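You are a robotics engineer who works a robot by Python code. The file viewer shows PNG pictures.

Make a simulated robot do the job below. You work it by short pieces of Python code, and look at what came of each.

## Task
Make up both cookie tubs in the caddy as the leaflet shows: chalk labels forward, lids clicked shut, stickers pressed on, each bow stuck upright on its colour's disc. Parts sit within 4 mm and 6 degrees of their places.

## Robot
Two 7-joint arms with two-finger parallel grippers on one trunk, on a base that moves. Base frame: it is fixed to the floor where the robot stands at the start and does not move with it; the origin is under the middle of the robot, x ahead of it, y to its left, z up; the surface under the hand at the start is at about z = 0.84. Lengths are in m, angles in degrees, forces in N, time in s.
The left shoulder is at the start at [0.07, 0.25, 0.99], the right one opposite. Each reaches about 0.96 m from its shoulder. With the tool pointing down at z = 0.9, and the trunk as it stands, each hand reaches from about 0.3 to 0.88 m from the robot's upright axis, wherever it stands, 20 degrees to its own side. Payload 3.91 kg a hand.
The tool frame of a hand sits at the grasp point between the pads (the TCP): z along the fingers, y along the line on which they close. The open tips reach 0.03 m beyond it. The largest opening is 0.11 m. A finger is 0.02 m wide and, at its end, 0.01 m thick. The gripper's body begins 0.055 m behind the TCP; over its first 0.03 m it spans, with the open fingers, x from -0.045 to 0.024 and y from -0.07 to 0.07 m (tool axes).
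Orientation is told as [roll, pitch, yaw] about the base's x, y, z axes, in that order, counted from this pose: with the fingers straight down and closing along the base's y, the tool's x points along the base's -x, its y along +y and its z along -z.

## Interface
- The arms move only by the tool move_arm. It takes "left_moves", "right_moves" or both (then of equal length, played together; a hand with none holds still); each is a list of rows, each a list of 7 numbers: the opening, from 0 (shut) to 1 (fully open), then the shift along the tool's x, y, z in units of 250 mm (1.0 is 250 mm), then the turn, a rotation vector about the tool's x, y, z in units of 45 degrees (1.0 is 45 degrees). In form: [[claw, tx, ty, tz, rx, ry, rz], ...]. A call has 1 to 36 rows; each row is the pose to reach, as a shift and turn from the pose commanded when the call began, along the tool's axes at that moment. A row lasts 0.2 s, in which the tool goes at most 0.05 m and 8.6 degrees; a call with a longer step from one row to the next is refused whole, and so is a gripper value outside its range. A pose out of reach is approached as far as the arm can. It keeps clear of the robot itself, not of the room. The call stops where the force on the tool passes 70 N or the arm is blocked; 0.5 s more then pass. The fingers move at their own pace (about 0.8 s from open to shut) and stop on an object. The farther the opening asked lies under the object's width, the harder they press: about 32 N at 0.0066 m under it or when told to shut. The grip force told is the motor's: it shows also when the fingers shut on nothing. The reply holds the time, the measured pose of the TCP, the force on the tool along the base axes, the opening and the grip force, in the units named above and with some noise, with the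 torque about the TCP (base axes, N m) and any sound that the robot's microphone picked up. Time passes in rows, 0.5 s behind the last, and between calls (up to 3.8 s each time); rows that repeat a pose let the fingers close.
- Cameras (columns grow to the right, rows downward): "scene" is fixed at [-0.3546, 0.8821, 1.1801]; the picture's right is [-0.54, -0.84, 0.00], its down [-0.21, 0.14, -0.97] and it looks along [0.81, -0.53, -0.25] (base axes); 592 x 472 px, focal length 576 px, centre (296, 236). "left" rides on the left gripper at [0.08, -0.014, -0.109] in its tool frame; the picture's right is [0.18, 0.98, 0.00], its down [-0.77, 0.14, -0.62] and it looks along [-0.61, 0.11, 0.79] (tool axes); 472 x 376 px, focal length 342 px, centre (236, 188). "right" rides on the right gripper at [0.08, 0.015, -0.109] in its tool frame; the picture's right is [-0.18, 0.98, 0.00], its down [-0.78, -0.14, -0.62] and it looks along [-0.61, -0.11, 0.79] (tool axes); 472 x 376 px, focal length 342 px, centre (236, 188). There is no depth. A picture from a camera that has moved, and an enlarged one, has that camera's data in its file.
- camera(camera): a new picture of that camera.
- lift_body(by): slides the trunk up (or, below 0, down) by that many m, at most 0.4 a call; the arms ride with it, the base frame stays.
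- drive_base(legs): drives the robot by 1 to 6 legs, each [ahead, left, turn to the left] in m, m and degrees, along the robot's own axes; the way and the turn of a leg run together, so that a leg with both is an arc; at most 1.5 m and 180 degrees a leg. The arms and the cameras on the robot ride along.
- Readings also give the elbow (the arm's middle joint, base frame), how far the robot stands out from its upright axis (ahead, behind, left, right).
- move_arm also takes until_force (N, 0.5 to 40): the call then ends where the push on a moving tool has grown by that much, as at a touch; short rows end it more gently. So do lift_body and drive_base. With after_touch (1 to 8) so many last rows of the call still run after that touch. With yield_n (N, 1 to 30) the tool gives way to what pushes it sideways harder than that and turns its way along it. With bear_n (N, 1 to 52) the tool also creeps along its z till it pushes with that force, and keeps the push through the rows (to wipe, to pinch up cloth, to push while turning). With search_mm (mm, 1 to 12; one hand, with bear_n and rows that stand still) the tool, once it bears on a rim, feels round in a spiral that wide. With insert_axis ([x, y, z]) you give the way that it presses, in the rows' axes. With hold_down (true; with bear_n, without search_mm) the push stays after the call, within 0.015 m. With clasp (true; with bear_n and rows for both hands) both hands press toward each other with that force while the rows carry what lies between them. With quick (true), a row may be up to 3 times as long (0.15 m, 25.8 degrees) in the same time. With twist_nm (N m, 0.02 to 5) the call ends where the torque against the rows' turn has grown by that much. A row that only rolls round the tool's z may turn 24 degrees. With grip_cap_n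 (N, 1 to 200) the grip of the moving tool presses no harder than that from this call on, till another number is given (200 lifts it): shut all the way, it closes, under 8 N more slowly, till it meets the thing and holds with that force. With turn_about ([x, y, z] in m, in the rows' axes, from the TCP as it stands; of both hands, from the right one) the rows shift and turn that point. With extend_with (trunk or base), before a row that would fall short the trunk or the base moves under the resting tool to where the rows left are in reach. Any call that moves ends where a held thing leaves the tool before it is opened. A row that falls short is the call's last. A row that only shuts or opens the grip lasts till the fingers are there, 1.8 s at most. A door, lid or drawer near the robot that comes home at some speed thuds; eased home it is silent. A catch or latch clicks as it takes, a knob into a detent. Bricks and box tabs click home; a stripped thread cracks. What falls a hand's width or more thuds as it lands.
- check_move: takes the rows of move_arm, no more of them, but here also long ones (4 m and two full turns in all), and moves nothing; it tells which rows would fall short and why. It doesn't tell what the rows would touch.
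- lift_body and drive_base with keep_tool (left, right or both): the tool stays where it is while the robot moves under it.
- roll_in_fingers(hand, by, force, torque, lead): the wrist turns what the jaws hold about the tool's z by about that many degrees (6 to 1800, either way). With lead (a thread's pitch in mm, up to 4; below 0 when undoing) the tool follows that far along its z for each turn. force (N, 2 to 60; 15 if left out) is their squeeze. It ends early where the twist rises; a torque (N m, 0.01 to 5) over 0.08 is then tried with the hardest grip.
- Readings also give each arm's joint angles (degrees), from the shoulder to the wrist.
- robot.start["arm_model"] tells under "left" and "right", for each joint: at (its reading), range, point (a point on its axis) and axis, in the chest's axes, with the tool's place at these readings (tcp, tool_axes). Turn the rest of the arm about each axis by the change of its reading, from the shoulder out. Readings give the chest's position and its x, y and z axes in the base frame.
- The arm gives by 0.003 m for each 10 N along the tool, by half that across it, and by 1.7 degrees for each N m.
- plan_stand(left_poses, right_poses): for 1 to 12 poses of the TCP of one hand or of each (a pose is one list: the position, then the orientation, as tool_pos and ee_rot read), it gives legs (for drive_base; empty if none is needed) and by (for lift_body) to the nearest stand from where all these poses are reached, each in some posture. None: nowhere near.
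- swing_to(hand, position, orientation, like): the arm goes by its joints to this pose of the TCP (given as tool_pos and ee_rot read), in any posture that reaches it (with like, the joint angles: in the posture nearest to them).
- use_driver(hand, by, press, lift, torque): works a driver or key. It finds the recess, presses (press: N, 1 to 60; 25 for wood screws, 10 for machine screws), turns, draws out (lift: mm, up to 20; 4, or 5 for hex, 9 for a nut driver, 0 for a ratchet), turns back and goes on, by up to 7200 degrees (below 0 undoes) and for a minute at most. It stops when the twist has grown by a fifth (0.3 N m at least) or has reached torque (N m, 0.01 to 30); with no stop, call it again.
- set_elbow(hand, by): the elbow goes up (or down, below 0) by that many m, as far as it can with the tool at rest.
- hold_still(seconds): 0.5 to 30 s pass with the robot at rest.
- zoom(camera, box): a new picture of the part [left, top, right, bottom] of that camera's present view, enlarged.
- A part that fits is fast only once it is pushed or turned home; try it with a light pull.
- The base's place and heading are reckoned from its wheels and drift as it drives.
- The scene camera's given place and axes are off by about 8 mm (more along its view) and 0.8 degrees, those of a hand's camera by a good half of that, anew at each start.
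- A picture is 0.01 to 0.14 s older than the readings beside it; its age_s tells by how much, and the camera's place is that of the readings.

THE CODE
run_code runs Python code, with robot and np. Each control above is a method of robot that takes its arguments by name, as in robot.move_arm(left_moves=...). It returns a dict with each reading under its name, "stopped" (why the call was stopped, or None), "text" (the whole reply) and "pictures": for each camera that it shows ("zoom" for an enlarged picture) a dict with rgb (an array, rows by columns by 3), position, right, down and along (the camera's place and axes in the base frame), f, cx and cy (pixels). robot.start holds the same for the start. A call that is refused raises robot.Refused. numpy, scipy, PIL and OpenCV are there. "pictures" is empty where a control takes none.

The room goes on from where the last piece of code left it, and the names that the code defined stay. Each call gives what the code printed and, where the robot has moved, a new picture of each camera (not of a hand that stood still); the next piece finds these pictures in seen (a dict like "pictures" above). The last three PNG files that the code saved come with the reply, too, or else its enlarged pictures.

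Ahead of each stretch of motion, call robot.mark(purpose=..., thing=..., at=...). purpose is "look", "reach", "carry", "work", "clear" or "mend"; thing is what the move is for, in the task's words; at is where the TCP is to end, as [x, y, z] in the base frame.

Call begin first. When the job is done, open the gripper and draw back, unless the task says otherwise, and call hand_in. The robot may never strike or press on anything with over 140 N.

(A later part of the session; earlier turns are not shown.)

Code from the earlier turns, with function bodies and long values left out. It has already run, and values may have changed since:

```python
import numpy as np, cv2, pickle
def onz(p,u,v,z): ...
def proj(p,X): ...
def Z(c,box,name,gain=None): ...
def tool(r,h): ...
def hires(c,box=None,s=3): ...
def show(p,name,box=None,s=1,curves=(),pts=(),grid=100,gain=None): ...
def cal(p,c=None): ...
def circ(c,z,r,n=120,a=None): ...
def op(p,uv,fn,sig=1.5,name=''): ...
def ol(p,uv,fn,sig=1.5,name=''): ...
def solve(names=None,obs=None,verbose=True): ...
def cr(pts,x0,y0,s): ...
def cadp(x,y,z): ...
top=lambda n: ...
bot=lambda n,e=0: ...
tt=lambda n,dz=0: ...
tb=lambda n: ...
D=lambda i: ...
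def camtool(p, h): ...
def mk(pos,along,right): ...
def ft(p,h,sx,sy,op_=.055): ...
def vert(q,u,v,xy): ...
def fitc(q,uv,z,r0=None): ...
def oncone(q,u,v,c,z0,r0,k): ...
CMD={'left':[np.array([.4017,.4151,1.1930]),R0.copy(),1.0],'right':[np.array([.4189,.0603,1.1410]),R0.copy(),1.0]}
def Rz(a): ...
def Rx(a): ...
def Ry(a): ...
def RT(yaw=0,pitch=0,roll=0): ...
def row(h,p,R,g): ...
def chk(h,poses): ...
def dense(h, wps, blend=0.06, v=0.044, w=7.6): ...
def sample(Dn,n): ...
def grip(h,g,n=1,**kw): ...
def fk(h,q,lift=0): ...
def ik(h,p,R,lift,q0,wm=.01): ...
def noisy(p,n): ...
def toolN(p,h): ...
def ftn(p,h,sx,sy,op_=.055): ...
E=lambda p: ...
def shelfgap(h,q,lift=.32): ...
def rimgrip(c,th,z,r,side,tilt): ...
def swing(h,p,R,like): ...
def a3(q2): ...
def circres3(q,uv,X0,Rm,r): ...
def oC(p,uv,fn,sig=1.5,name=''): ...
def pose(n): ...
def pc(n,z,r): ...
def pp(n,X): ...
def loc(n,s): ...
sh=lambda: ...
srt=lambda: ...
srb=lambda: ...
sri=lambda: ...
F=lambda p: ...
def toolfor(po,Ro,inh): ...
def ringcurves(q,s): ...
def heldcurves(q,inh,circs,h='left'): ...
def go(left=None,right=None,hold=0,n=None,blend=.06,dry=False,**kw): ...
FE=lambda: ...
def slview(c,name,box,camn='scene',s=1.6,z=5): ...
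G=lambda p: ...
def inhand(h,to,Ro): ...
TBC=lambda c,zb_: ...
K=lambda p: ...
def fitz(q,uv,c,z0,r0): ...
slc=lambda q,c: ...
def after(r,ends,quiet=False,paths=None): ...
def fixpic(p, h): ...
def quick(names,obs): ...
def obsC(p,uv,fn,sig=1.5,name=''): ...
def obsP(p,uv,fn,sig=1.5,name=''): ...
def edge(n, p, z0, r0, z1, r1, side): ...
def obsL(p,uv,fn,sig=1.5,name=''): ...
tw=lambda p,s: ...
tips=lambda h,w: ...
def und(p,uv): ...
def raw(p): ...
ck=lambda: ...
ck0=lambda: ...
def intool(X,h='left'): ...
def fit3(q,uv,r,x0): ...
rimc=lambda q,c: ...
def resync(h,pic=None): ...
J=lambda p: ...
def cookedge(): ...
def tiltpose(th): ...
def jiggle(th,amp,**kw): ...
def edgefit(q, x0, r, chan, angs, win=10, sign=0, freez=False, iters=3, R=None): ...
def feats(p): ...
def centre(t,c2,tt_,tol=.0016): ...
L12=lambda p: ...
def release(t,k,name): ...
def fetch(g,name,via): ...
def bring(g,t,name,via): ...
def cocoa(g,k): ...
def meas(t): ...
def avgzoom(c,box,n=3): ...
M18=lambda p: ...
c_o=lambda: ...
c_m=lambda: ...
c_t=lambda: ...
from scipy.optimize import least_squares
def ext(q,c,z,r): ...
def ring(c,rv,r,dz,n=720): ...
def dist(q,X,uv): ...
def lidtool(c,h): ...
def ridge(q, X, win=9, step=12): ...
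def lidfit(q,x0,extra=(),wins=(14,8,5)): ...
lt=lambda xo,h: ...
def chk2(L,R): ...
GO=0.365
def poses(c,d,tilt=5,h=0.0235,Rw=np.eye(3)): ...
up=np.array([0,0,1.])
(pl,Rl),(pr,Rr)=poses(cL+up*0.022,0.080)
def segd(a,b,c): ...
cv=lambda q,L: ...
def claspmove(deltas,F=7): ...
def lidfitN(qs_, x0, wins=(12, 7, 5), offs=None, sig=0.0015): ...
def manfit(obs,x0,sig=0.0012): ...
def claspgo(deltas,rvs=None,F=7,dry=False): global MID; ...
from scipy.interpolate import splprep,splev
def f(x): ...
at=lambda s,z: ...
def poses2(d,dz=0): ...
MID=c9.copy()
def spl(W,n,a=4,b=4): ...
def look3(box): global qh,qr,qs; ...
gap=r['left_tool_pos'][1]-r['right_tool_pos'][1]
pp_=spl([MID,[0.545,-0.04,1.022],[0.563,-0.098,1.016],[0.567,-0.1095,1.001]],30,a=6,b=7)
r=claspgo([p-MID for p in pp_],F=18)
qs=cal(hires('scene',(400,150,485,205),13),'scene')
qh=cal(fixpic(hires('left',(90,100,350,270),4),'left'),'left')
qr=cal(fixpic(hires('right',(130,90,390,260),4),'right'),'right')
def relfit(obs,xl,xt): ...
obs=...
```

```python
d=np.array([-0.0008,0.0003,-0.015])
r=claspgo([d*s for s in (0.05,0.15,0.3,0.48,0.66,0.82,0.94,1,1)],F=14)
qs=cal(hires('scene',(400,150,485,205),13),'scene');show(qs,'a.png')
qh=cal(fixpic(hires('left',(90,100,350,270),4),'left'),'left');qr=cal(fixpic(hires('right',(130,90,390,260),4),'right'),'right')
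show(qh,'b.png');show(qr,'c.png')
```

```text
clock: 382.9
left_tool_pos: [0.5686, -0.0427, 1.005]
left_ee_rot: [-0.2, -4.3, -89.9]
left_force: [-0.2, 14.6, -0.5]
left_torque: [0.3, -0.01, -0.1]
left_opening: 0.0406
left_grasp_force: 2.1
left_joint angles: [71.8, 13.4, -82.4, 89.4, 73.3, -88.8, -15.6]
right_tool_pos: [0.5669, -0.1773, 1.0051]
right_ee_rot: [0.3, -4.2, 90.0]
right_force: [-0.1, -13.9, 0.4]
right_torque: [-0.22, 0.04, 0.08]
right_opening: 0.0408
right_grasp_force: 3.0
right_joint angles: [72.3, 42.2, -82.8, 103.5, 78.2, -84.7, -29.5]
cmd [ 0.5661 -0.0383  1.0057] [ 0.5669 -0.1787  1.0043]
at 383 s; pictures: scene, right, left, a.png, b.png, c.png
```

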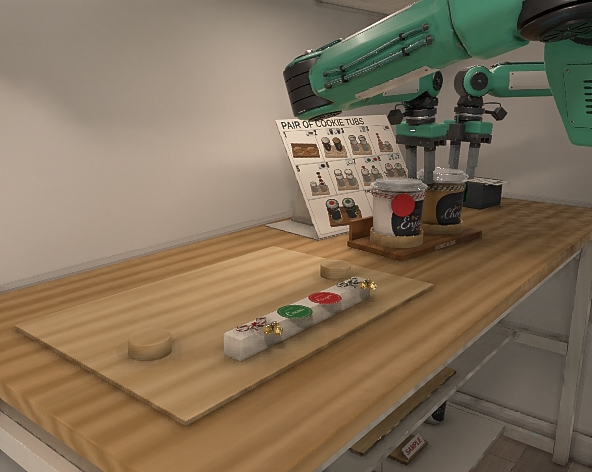

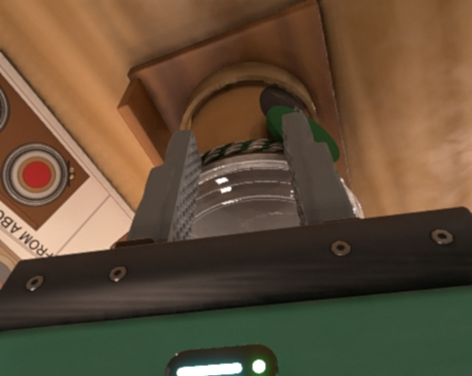

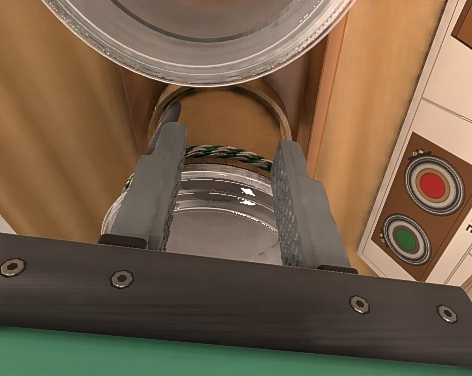

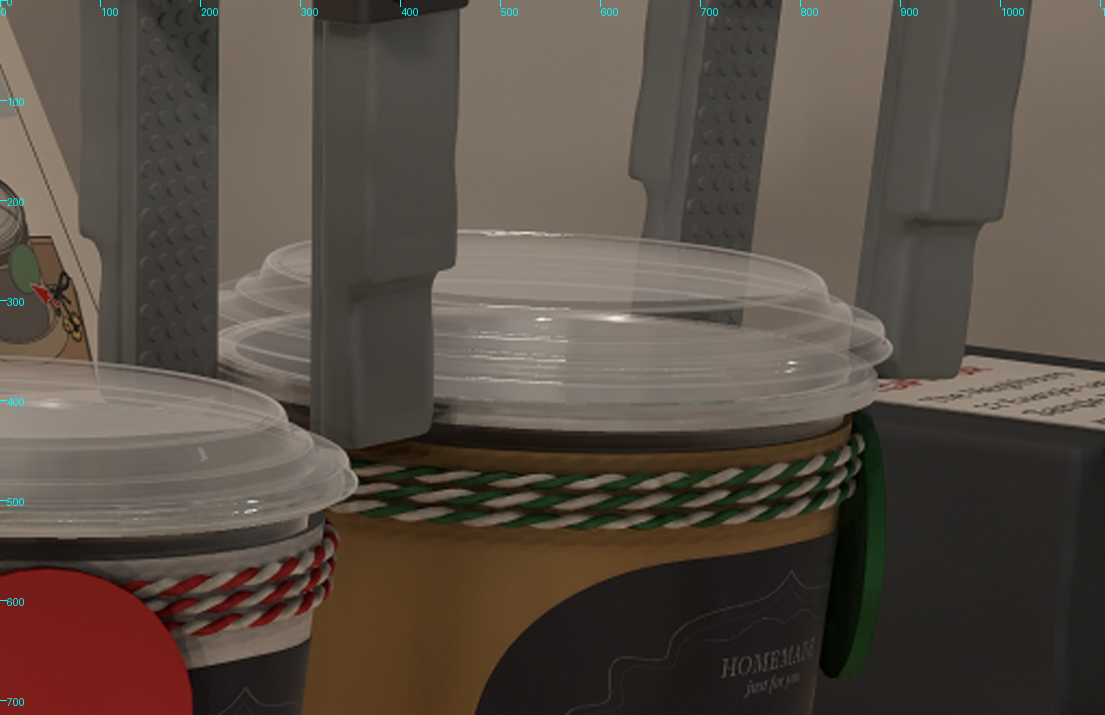

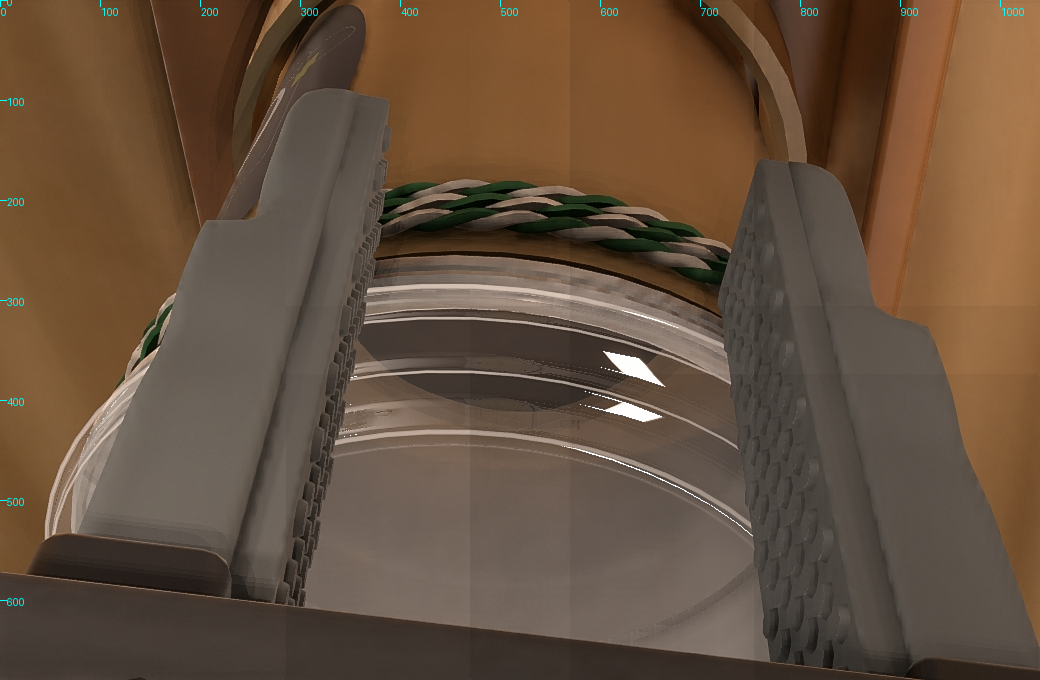

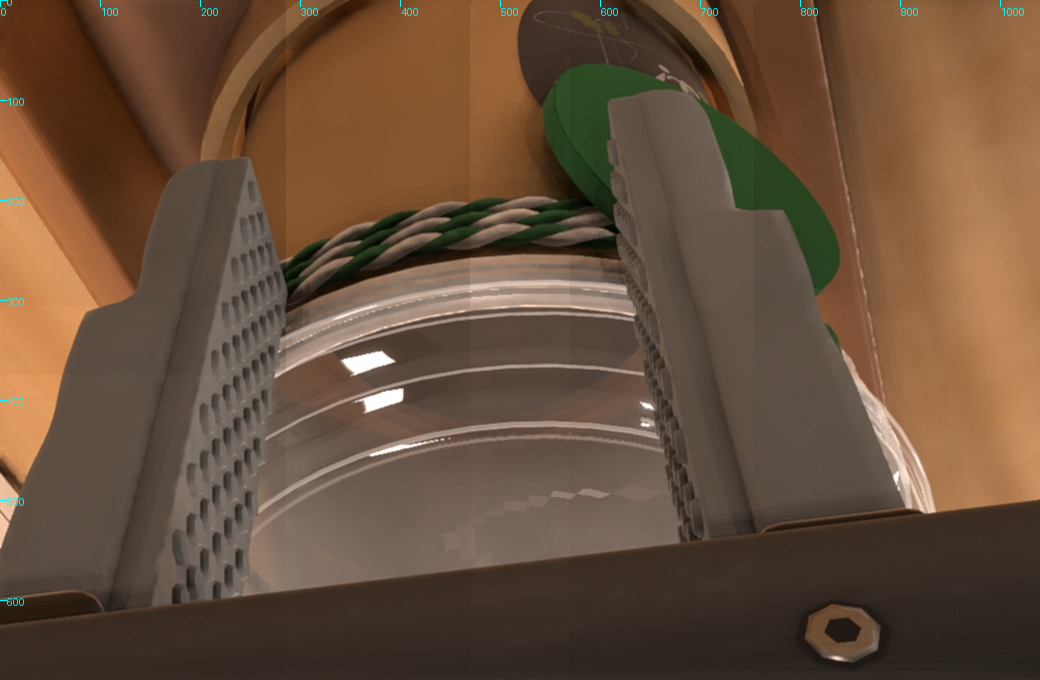

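```python
robot.mark(purpose='work',thing='second lid',at=[0.566,-0.04,0.999])
d=np.array([0.0001,0.0003,-1])
r=claspgo([np.array([0.0001,0.0003,-z]) for z in (0.001,0.0025,0.0035,0.0045,0.0052,0.006,0.0068,0.0076,0.0083,0.0083,0.0083)],F=24)
qs=cal(hires('scene',(400,150,485,205),13),'scene');show(qs,'a.png')
qh=cal(fixpic(hires('left',(90,100,350,270),4),'left'),'left');qr=cal(fixpic(hires('right',(130,90,390,260),4),'right'),'right')
show(qh,'b.png');show(qr,'c.png')
```

```text
clock: 385.4
left_tool_pos: [0.5692, -0.042, 0.9973]
left_ee_rot: [-0.1, -3.6, -89.8]
left_force: [0.7, 22.9, 4.3]
left_mean force: [0.2, 24.08, 2.85]
left_torque: [0.42, 0.05, -0.13]
left_opening: 0.0407
left_grasp_force: 2.2
left_joint angles: [71.4, 13.1, -82.8, 88.6, 72.8, -88.7, -15.8]
right_tool_pos: [0.5686, -0.178, 0.9976]
right_ee_rot: [0.3, -3.8, 90.0]
right_force: [-0.4, -22.6, 4.2]
right_mean force: [-1.04, -24.8, 3.9]
right_torque: [-0.36, 0.06, 0.2]
right_opening: 0.0409
right_grasp_force: 3.2
right_joint angles: [71.8, 41.8, -83.2, 102.9, 77.5, -84.6, -29.6]
heard: snap
cmd [ 0.5662 -0.038   0.9974] [ 0.567  -0.1784  0.996 ]
at 385 s; pictures: scene, right, left, a.png, b.png, c.png
```

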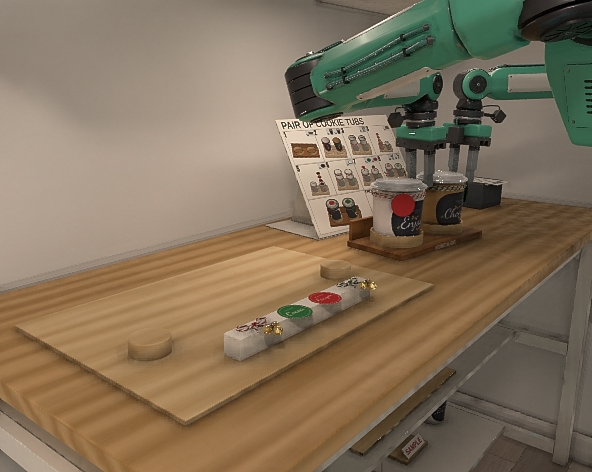

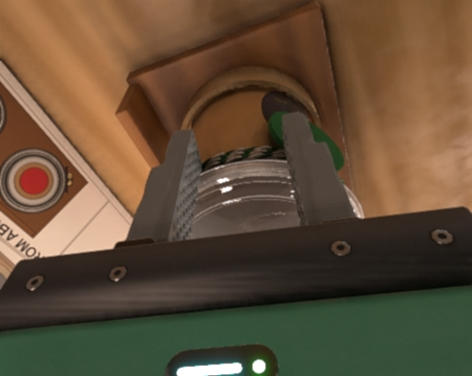

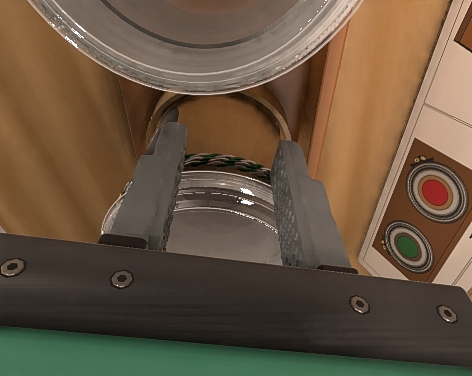

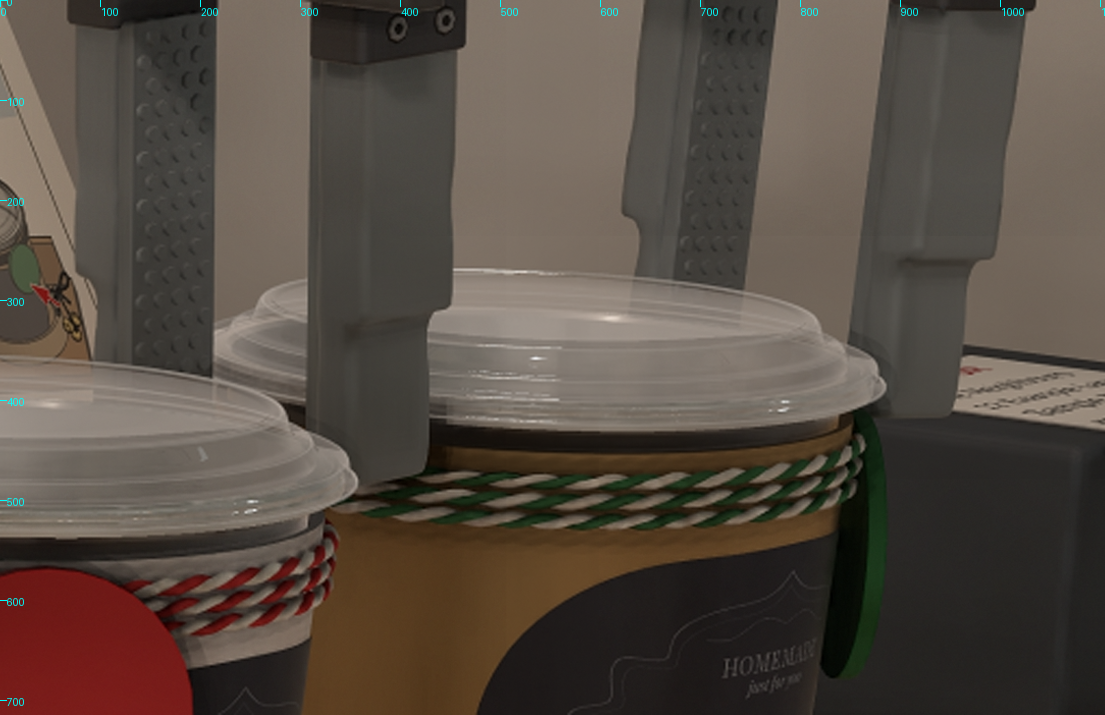

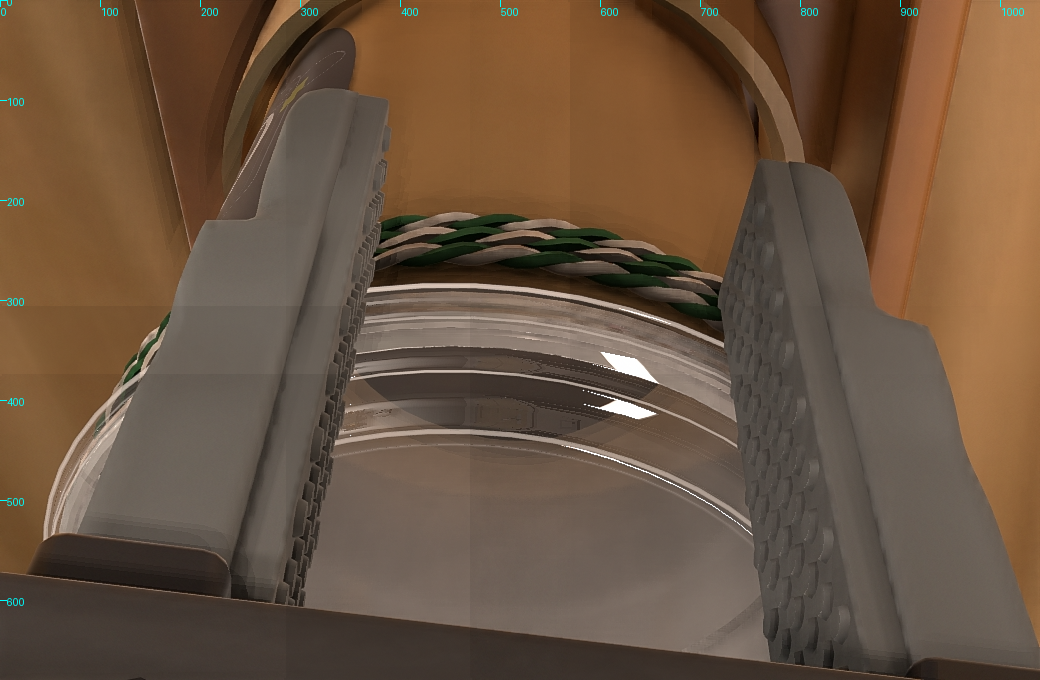

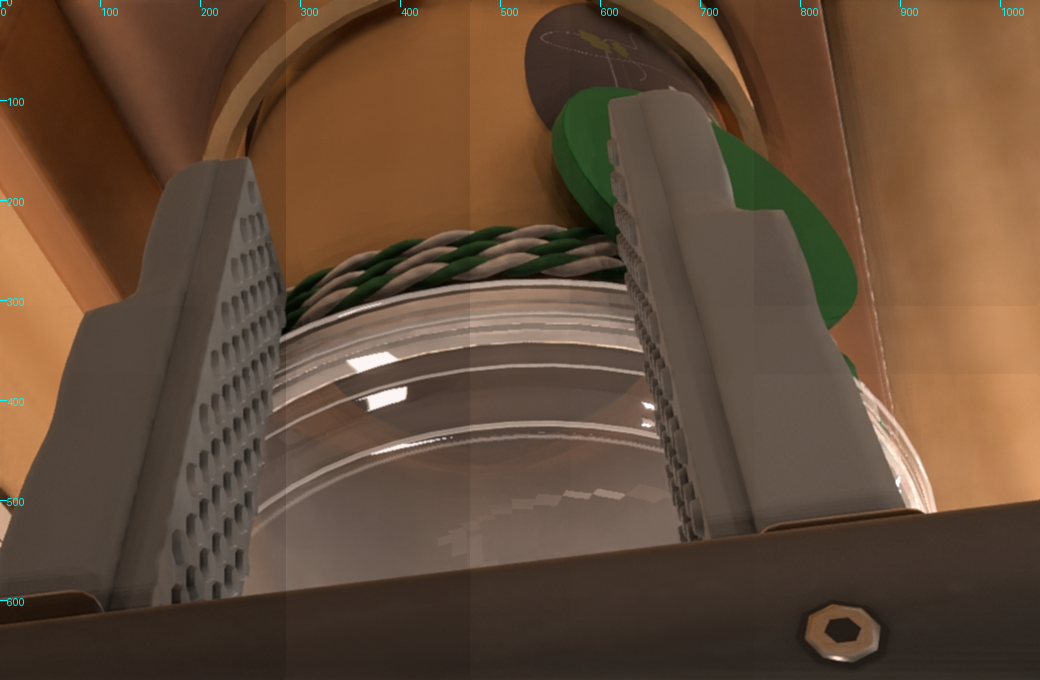

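```python
r=claspgo([up*z for z in (0.0005,0.0015,0.0025,0.0035,0.0042,0.0042,0.0042)],F=14)
qs=cal(hires('scene',(400,150,485,205),13),'scene');show(qs,'a.png')
```

```text
clock: 387.0
left_tool_pos: [0.5671, -0.0418, 1.0001]
left_ee_rot: [-0.1, -4.2, -89.8]
left_force: [-0.4, 13.4, -0.7]
left_mean force: [-0.02, 13.98, -0.13]
left_torque: [0.25, 0.01, -0.06]
left_opening: 0.0408
left_grasp_force: 2.4
left_joint angles: [71.5, 13.5, -82.5, 89.3, 73.0, -88.6, -15.6]
right_tool_pos: [0.5682, -0.1782, 1.0004]
right_ee_rot: [0.3, -4.2, 90.0]
right_force: [0.3, -14.1, -0.5]
right_mean force: [-0.02, -14.43, -0.69]
right_torque: [-0.24, 0.01, 0.13]
right_opening: 0.0409
right_grasp_force: 2.9
right_joint angles: [71.8, 42.1, -82.9, 103.4, 77.8, -84.4, -29.5]
cmd [ 0.5662 -0.038   1.0016] [ 0.567  -0.1784  1.0002]
at 387 s; pictures: scene, a.png
```

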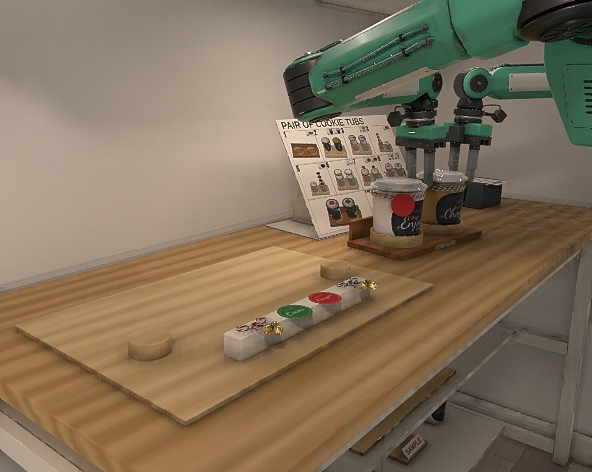

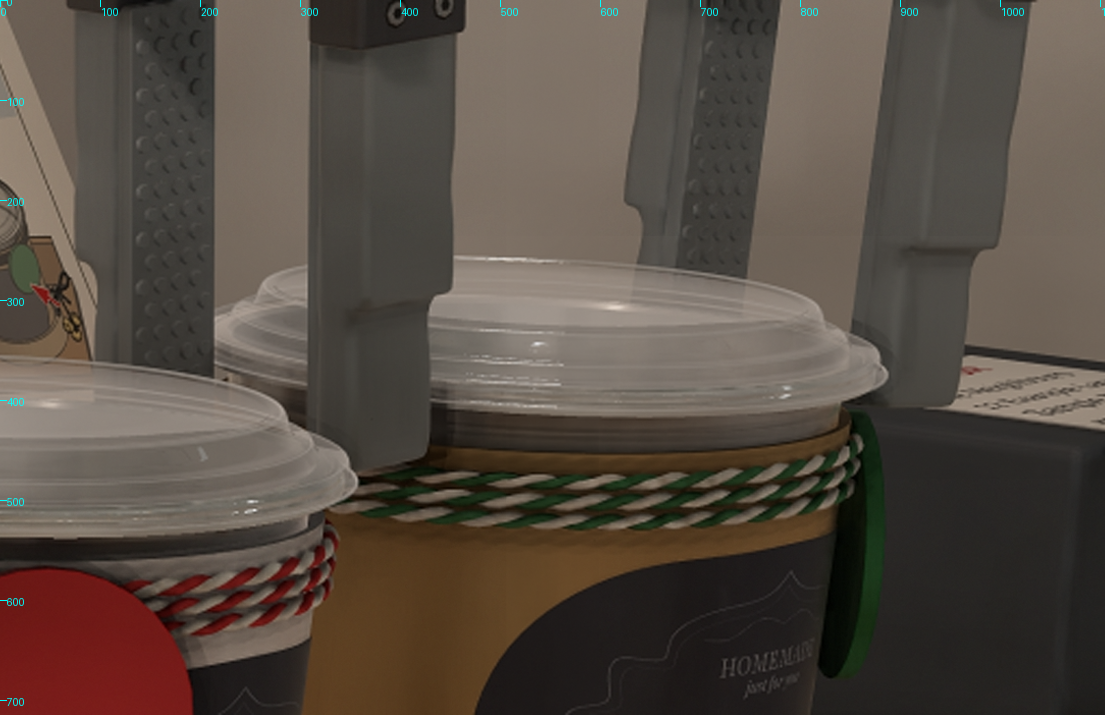

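```python
r=claspgo([up*z for z in (-0.0008,-0.0018,-0.0028,-0.0035,-0.0035,-0.0035)],F=8)
assert r['left_force'][2]+r['right_force'][2]>-0.8
robot.mark(purpose='clear',thing='second lid',at=[0.566,-0.028,1.05])
CMD['left'][0]=CMD['left'][0]+[0.0008,-0.004,0];CMD['right'][0]=CMD['right'][0]+[0,0.001,0]
pL=CMD['left'][0].copy();pR=CMD['right'][0].copy()
r=go(left=[(pL+[0,0.003,0],Rl,GO,0.04),(pL+[0,0.009,0.002],Rl,GO,0.1),(pL+[0,0.012,0.05],Rl,GO,0.4)],right=[(pR+[0,-0.003,0],Rr,GO,0.04),(pR+[0,-0.009,0.002],Rr,GO,0.1),(pR+[0,-0.012,0.05],Rr,GO,0.4)],blend=0.002)
ps=[[],[]]
for i in range(6):
    for k,h in enumerate(('left','right')):
        pic=robot.camera(camera=h)['pictures'][h]
        ps[k].append(np.array(pic['position'])-fixpic(pic,h)['position'])
print(np.mean(ps,1)*1000,np.std(ps,1)*1000)
qs=cal(hires('scene',(360,160,480,250),9),'scene');show(qs,'a.png')
qb=cal(hires('scene',(215,270,385,365),7),'scene');show(qb,'b.png')
```

```text
clock: 388.4
left_tool_pos: [0.5685, -0.0416, 0.9979]
left_ee_rot: [0.0, -4.5, -89.7]
left_force: [-0.2, 9.2, 0.1]
left_mean force: [0.22, 8.19, 0.22]
left_torque: [0.15, 0.01, -0.07]
left_opening: 0.0408
left_grasp_force: 3.0
left_joint angles: [71.2, 13.6, -82.5, 89.3, 72.8, -88.2, -15.8]
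right_tool_pos: [0.5685, -0.1786, 0.9981]
right_ee_rot: [0.3, -4.6, 90.0]
right_force: [-0.2, -8.4, 1.4]
right_mean force: [-0.27, -8.21, 0.0]
right_torque: [-0.15, -0.01, 0.03]
right_opening: 0.0408
right_grasp_force: 2.4
right_joint angles: [71.5, 42.3, -82.8, 103.3, 77.8, -84.0, -29.8]
cmd [ 0.5662 -0.038   0.9981] [ 0.567  -0.1784  0.9967]
left pos [ 0.566  -0.0307  1.0469] rot [-0.2, -4.9, -89.8] err mm [-1.  -0.7 -1.2] [0.1 0.2 0.2] F [-0.4, 0.1, 0.1] T [0.01, -0.01, 0.02] open 0.0399 grip 0.0 q [74.1, 15.3, -79.4, 92.5, 76.0, -91.9, -15.0]
right pos [ 0.5675 -0.1848  1.0485] rot [0.1, -5.0, 90.0] err mm [0.5 4.6 1.8] [-0.   0.1  0. ] F [0.4, 0.1, -0.7] T [-0.01, 0.0, -0.01] open 0.0397 grip 0.0 q [74.7, 43.8, -79.9, 105.3, 81.7, -88.0, -29.7]
clock: 391.2 | left joints allow a turn about the tool's z of: [150.0, -200.0] | right joints allow a turn about the tool's z of: [200.0, -140.0] | stopped: None
[[-0.9726 -0.8455 -1.5053]
 [ 0.6421  3.3265 -1.1754]] [[0. 0. 0.]
 [0. 0. 0.]]
at 391 s; pictures: scene, right, left, a.png, b.png
```

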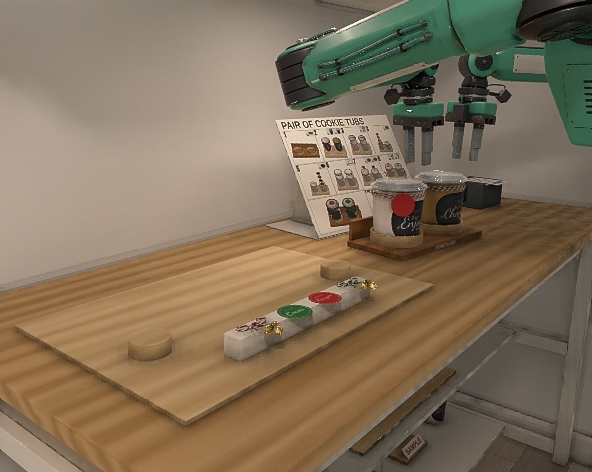

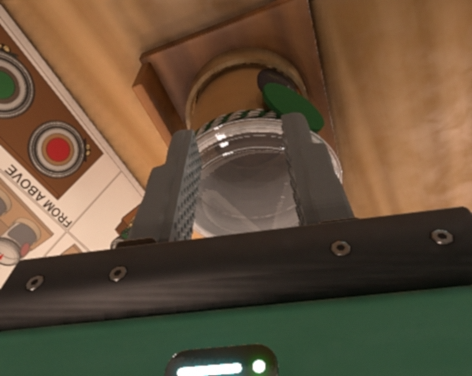

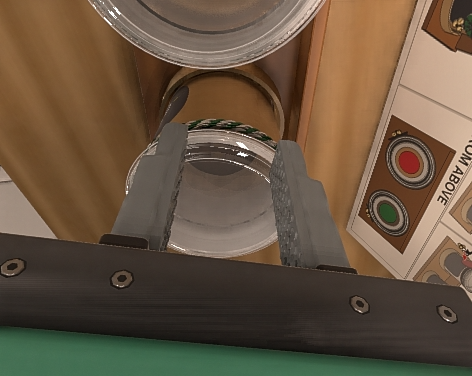

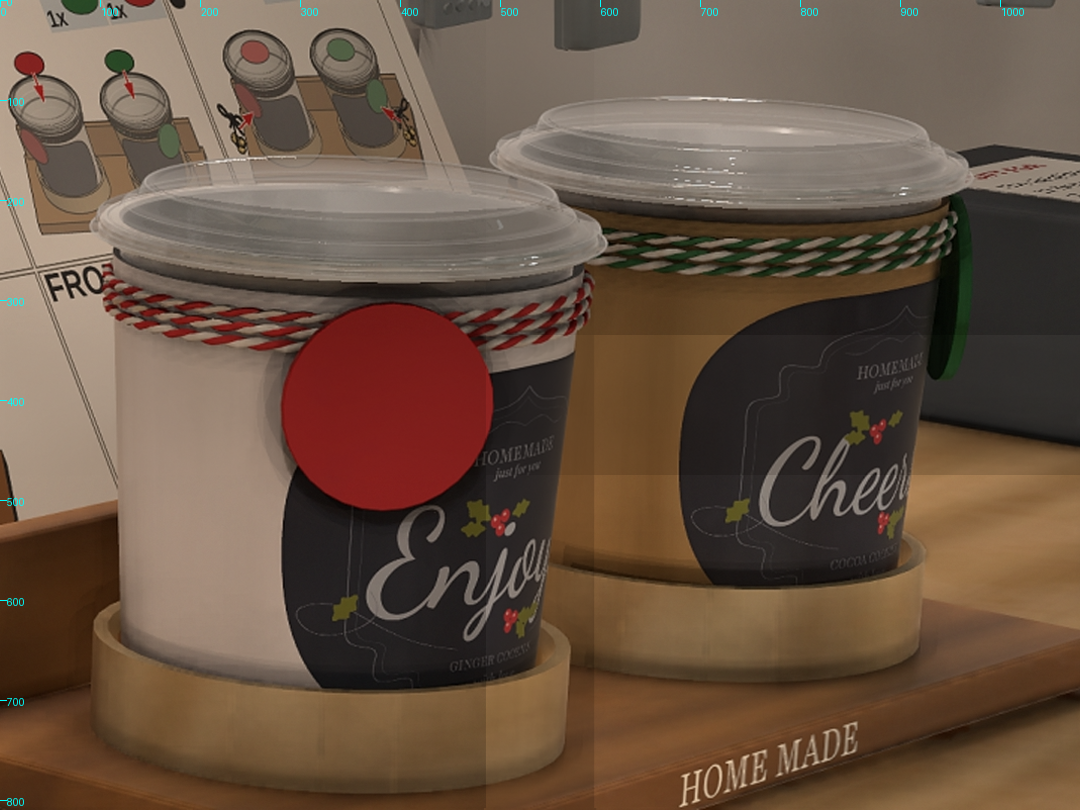

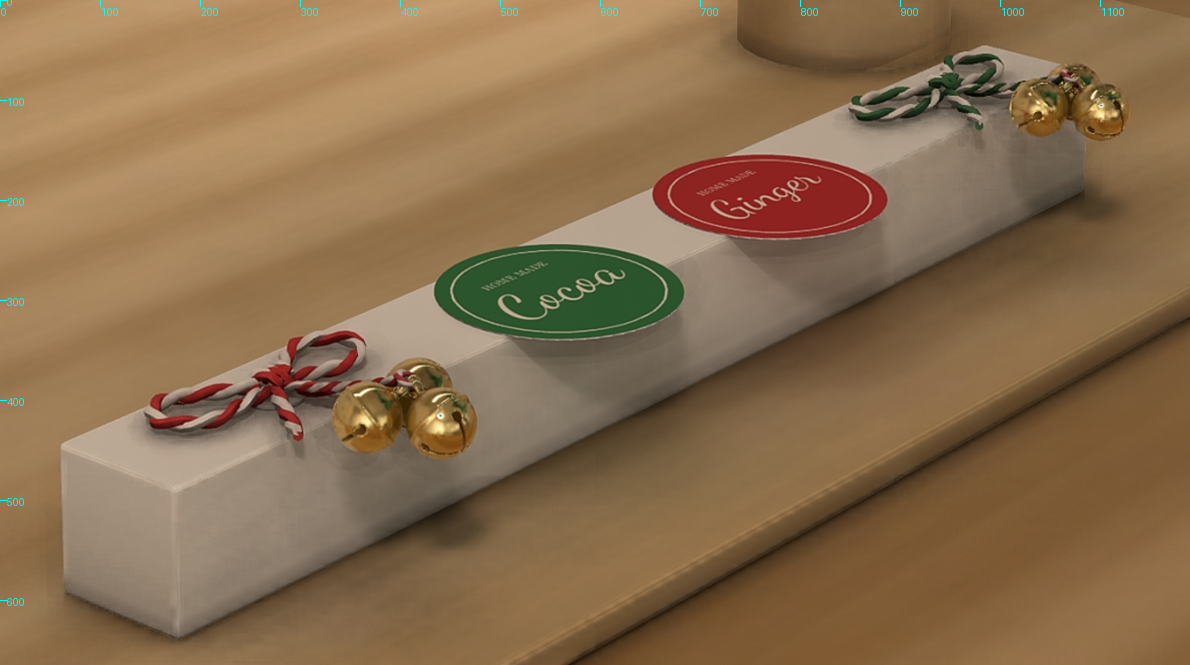

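```python
CMD['right'][0]=CMD['right'][0]+[0.0003,0.003,0];CMD['left'][0]=CMD['left'][0]+[-0.0005,-0.0007,-0.0005]
for nm,uv in (('red',[(653,196),(887,199),(765,155),(775,239),(700,164),(850,172),(700,229),(850,228)]),('green',[(434,291),(684,292),(555,244),(560,338),(480,255),(640,258),(480,329),(640,329)])):
    s=least_squares(lambda x:dist(qb,ring([x[0],x[1],x[2]],[0,0],0.0247,0),uv)*1.0 if False else np.r_[dist(qb,ring([x[0],x[1],0.8798],[0,0],x[2],0),uv)],[0.29,0.44,0.0247] if nm=='green' else [0.295,0.41,0.0247],x_scale=1e-3);print(nm,s.x,np.round(s.fun,1))
    if nm=='red': sR=s.x.copy()
    else: sG=s.x.copy()
for uv in [(61,445),(173,490),(984,45)]: print(onz(qb,*uv,0.879))
print(onz(qb,64,592,0.849),onz(qb,179,637,0.849),onz(qb,1083,190,0.849))
R6=RT(-72.7)
robot.mark(purpose='reach',thing='red Ginger sticker',at=[sR[0],sR[1],0.906])
r=go(left=[(np.array([0.50,0.10,1.065]),RT(-85,-2),0.5,0.9),(np.array([0.37,0.32,1.03]),R6,0.6,1.0),(np.r_[sR[:2],0.945],R6,0.6,0.6)],
     right=[(np.array([0.50,-0.25,1.07]),RT(70,-22),0.6,1.0),(np.array([0.41,-0.28,1.05]),RT(52,-40),0.8,1.0)],blend=0.06)
qh=cal(fixpic(hires('left',(110,0,370,260),4),'left'),'left')
show(qh,'a.png',curves=[proj(qh,circ(sR[:2],0.8798,0.0247))])
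```

```text
red [0.2888 0.4153 0.0244] [-0.5 -1.4 -1.2  0.2  1.2  2.1  0.1  1.5]
green [0.2682 0.4812 0.0247] [-0.1 -0.5 -0.7  1.6  0.2  1.3 -0.6 -0.3]
[0.2552 0.5961 0.879 ]
[0.2277 0.5877 0.879 ]
[0.3454 0.3129 0.879 ]
[0.2572 0.5953 0.849 ] [0.2304 0.5857 0.849 ] [0.3197 0.3027 0.849 ]
left pos [0.2898 0.4142 0.9453] rot [-0.2, 0.0, -72.4] err mm [ 1.  -1.1  0.3] [-0.1  0.2  0.3] F [-0.5, 0.6, -0.9] T [-0.02, 0.0, 0.03] open 0.066 grip 0.0 q [50.3, 94.7, -87.6, 137.3, 62.8, -63.3, -23.2]
right pos [ 0.4108 -0.2792  1.0518] rot [0.0, -39.9, 52.4] err mm [0.8 0.8 1.8] [-0.1  0.1  0.4] F [0.3, -0.3, 0.3] T [-0.03, 0.0, 0.03] open 0.0885 grip 0.0 q [54.3, 88.2, -75.6, 138.7, 72.9, -36.9, 0.0]
clock: 395.8 | left joints allow a turn about the tool's z of: [150.0, -190.0] | right joints allow a turn about the tool's z of: [170.0, -170.0] | stopped: None
at 396 s; pictures: scene, right, left, a.png
```

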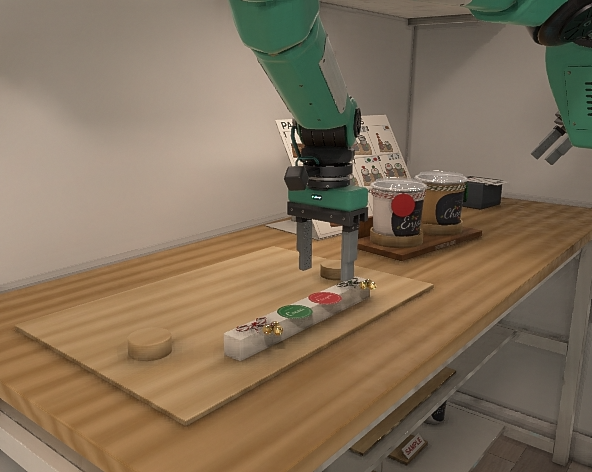

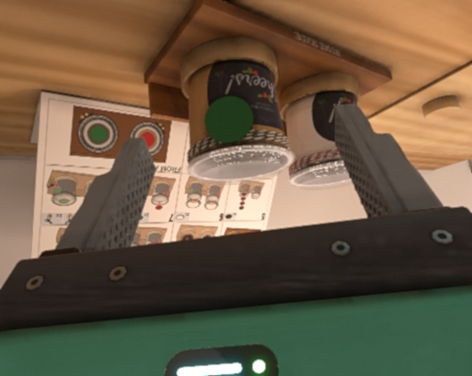

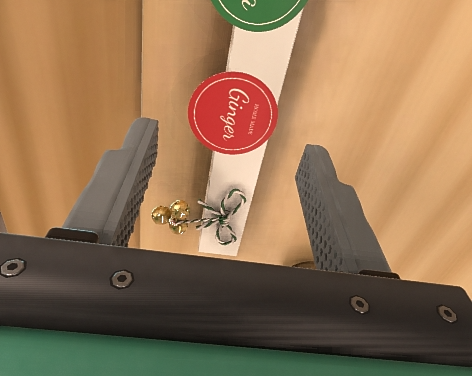

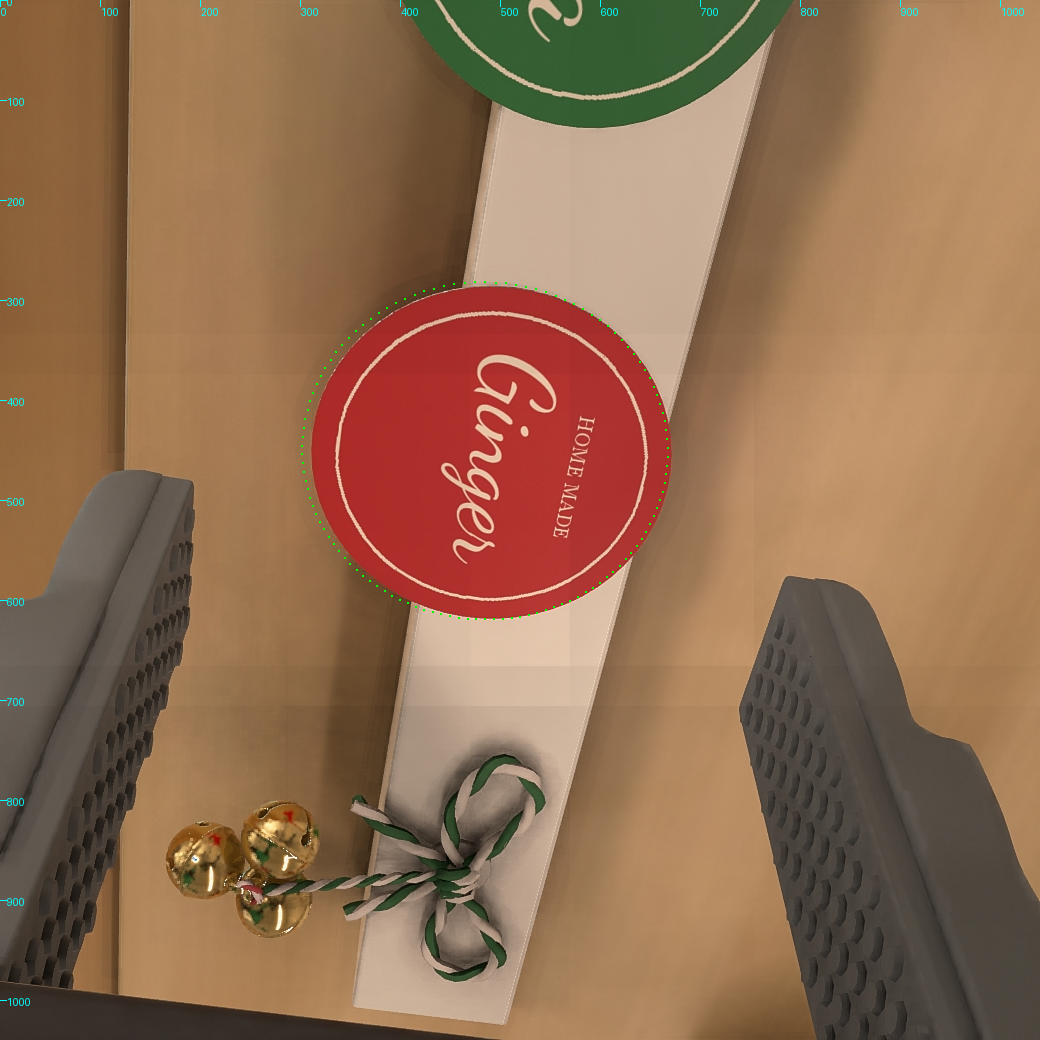

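```python
import cv2
from scipy.ndimage import binary_fill_holes,label as lab
def outline(q,col,seed):
    a=q['rgb'].astype(float)+5
    m=(a[...,0]/a[...,1]>2.2)&(a[...,2]/a[...,1]>0.75) if col=='red' else (a[...,1]/a[...,0]>1.25)
    m=cv2.morphologyEx(m.astype(np.uint8),cv2.MORPH_CLOSE,np.ones((9,9)))>0
    m=binary_fill_holes(m);L_,n=lab(m);k=L_[int(seed[1]),int(seed[0])]
    c=max(cv2.findContours((L_==k).astype(np.uint8),cv2.RETR_EXTERNAL,cv2.CHAIN_APPROX_NONE)[0],key=len)[:,0,:].astype(float)
    cen=c.mean(0);c=c+0.5*(c-cen)/np.linalg.norm(c-cen,axis=1)[:,None]
    H,W_=m.shape;c=c[(c[:,0]>2)&(c[:,1]>2)&(c[:,0]<W_-3)&(c[:,1]<H-3)]
    return c[::max(1,len(c)//80)]
def discfit(q,col,c0,r=None,z=None,tilt=False):
    uv=outline(q,col,np.array(proj(q,np.array([c0]))).ravel())
    def unp(x): return np.array([x[0],x[1],z if z is not None else x[2]]),(x[3:5] if tilt else [0,0]),(r if r is not None else x[2])
    def f(x):
        c,rv,rr=unp(x);return dist(q,ring(c,rv,rr,0),uv)
    s=least_squares(f,[c0[0],c0[1],c0[2] if r is not None else 0.0245]+([0,0] if tilt else []),x_scale=[1e-3]*3+([.02]*2 if tilt else []),loss='cauchy',f_scale=1)
    c,rv,rr=unp(s.x);print(col,c,np.degrees(rv),round(rr,5),'med',round(np.median(abs(s.fun)),2),len(uv));return c,np.array(rv),rr
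c,_,rr=discfit(qh,'red',np.r_[sR[:2],0.8798],z=0.8798)
c,_,rr=discfit(qh,'red',np.r_[sR[:2],0.8798],z=0.8790)
discfit(qb,'red',np.r_[sR[:2],0.8798],z=0.8798);discfit(qb,'green',np.r_[sG[:2],0.8798],z=0.8798)
discfit(qb,'red',np.r_[sR[:2],0.8798],z=0.879)
def ang(a,b): d=b-a;return np.degrees(np.arctan2(d[1],d[0]))
O=lambda u,v,z=0.8785:onz(qh,u,v,z)
print('text',ang(O(553,538),O(580,417)))
fe=[O(500,107),O(356,1004)];be=[O(773,37),O(506,1023)]
print('front',fe,ang(fe[1],fe[0]),'back',be,ang(be[1],be[0]))
nb=np.array([np.cos(np.radians(17.3)),np.sin(np.radians(17.3)),0])
print([(p-c)@nb for p in fe+be])
```

```text
red [0.2895 0.4156 0.8798] [0. 0.] 0.0243 med 0.22 82
red [0.2897 0.4153 0.879 ] [0. 0.] 0.02441 med 0.22 82
red [0.2896 0.4149 0.8798] [0. 0.] 0.02446 med 0.21 83
green [0.2686 0.481  0.8798] [0. 0.] 0.02451 med 0.3 89
red [0.2913 0.4136 0.879 ] [0. 0.] 0.02453 med 0.21 83
text 107.49529834822984
front [array([0.27  , 0.4559, 0.8785]), array([0.317 , 0.3073, 0.8785])] 107.56393934998168 back [array([0.294 , 0.4767, 0.8785]), array([0.3441, 0.3154, 0.8785])] 107.22884730303949
[np.float64(-0.006706075595259759), np.float64(-0.005987962968832509), np.float64(0.02245384749377469), np.float64(0.022244106117172285)]
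at 396 s; pictures: none, as the robot has not moved
```

```python
R6=RT(-72.6)
cS=np.array([0.2897,0.4153,0.879])
pg=cS+nb*0.0009+up*(0.0301-0.0035)
robot.mark(purpose='reach',thing='red Ginger sticker',at=list(pg))
r=go(left=[(pg+up*0.008,R6,0.53,0.3),(pg,R6,0.53,0.12)],blend=0.002)
qh=cal(fixpic(hires('left',(130,50,350,230),4),'left'),'left')
c1,_,_=discfit(qh,'red',cS,r=0.0245);print(intool(c1))
show(qh,'a.png')
Z('scene',(295,270,365,322),'b.png')
```

```text
left pos [0.2921 0.4139 0.9066] rot [-0.4, 0.0, -72.3] err mm [ 1.5 -1.7  1. ] [-0.1  0.4  0.3] F [0.2, -0.3, 0.1] T [0.0, 0.0, 0.01] open 0.0598 grip 0.1 q [47.1, 90.9, -89.8, 133.4, 58.4, -60.1, -21.2]
clock: 398.0 | left joints allow a turn about the tool's z of: [150.0, -190.0] | stopped: None
red [0.2902 0.4152 0.8767] [0. 0.] 0.0245 med 0.29 82
[ 0.0001 -0.0006  0.029 ]
at 398 s; pictures: scene, left, a.png, b.png
```

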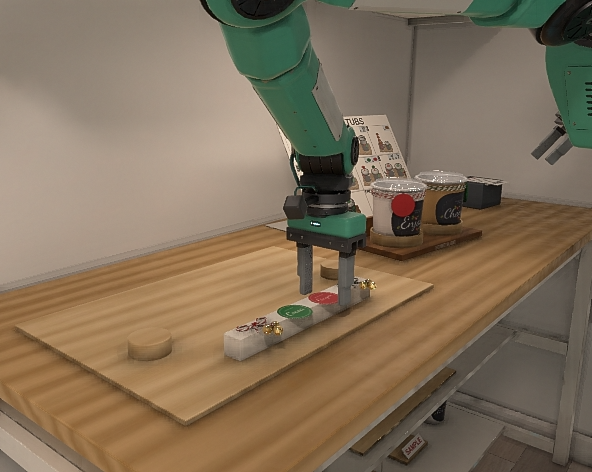

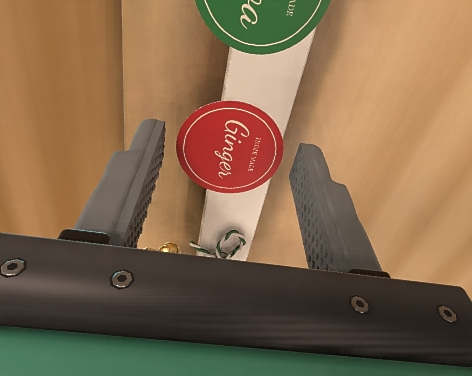

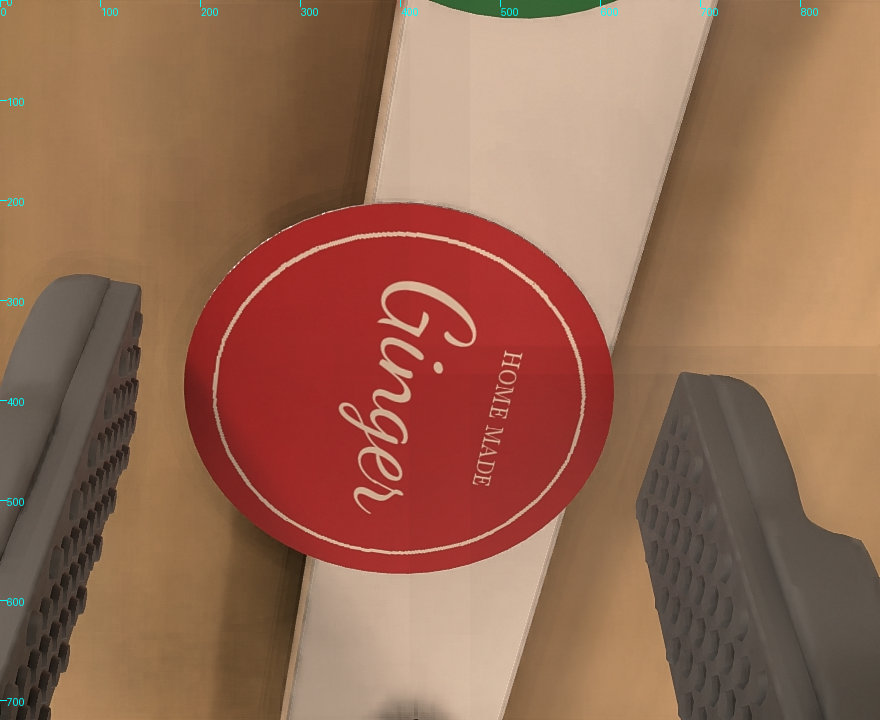

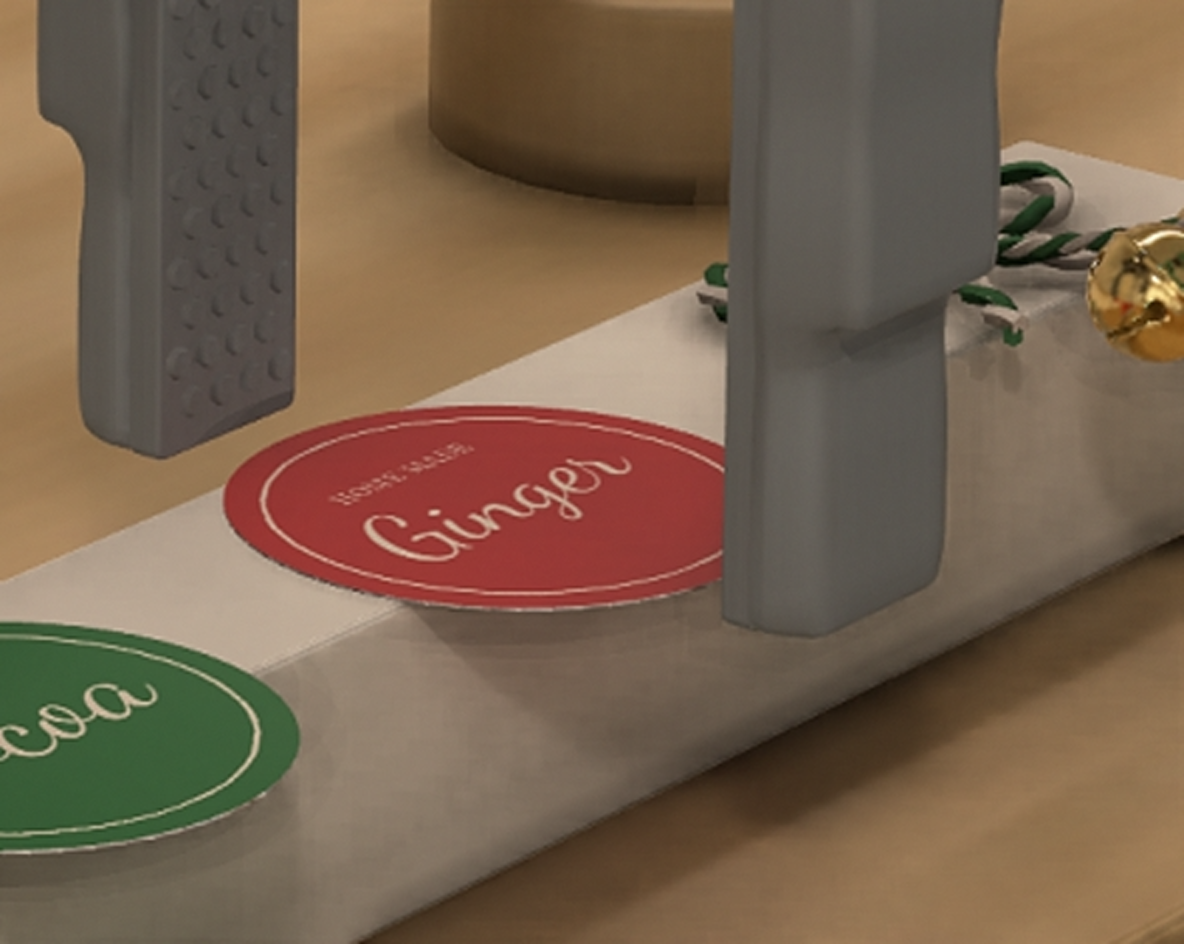

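```python
p=CMD['left'][0]-up*0.002
rw=row('left',p,R6,0.53);rw2=row('left',p,R6,0.0)
r=robot.move_arm(left_moves=[rw,rw,rw2,rw2],grip_cap_n=5)
after(r,{'left':(p,R6,0.0)})
ok=0.045<r['left_opening']<0.052
qh=cal(fixpic(hires('left',(130,50,350,230),4),'left'),'left')
c1,_,_=discfit(qh,'red',cS,r=0.0245);print(intool(c1))
show(qh,'c.png')
if ok:
    robot.mark(purpose='carry',thing='red Ginger sticker',at=[0.541,0.046,1.02])
    r=go(left=[(p+up*0.02,R6,0.0,0.12)])
    qh=cal(fixpic(hires('left',(130,50,350,230),4),'left'),'left')
    c1,rv,_=discfit(qh,'red',cS+up*0.02,r=0.0245,tilt=True);print(intool(c1))
    show(qh,'a.png')
Z('scene',(295,262,365,314),'b.png')
```

```text
left pos [0.2899 0.4146 0.904 ] rot [-0.3, 0.2, -72.4] err mm [-0.9 -0.7  0.3] [0.1 0.3 0.2] F [-2.0, -0.2, 1.0] T [-0.01, 0.0, 0.03] open 0.0484 grip 6.8 q [46.8, 90.6, -89.9, 133.1, 57.9, -59.8, -21.0]
clock: 400.5 | left joints allow a turn about the tool's z of: [150.0, -190.0] | stopped: None
red [0.2905 0.4149 0.8775] [0. 0.] 0.0245 med 0.36 84
[-0.0003 -0.0002  0.0262]
left pos [0.2914 0.4131 0.9194] rot [-0.4, 0.2, -72.4] err mm [0. 0. 0.] [0. 0. 0.] F [0.5, 0.6, 0.4] T [-0.01, 0.02, 0.0] open 0.0345 grip 0.1 q [47.5, 92.0, -88.4, 134.7, 59.9, -61.5, -21.8]
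clock: 402.1 | left joints allow a turn about the tool's z of: [150.0, -190.0] | stopped in row 6 (left hand): the held thing left the tool; the commanded pose is now the measured one | stopped: stopped in row 6 (left hand): the held thing left the tool; the commanded pose is now the measured one
cmd now left [0.2914 0.4131 0.9194] off line 0.0023
red [0.2904 0.4144 0.8806] [ 2.4162 -1.0485] 0.0245 med 0.62 83
[ 0.0014 -0.0003  0.0388]
at 404 s; pictures: scene, left, c.png, a.png, b.png
```

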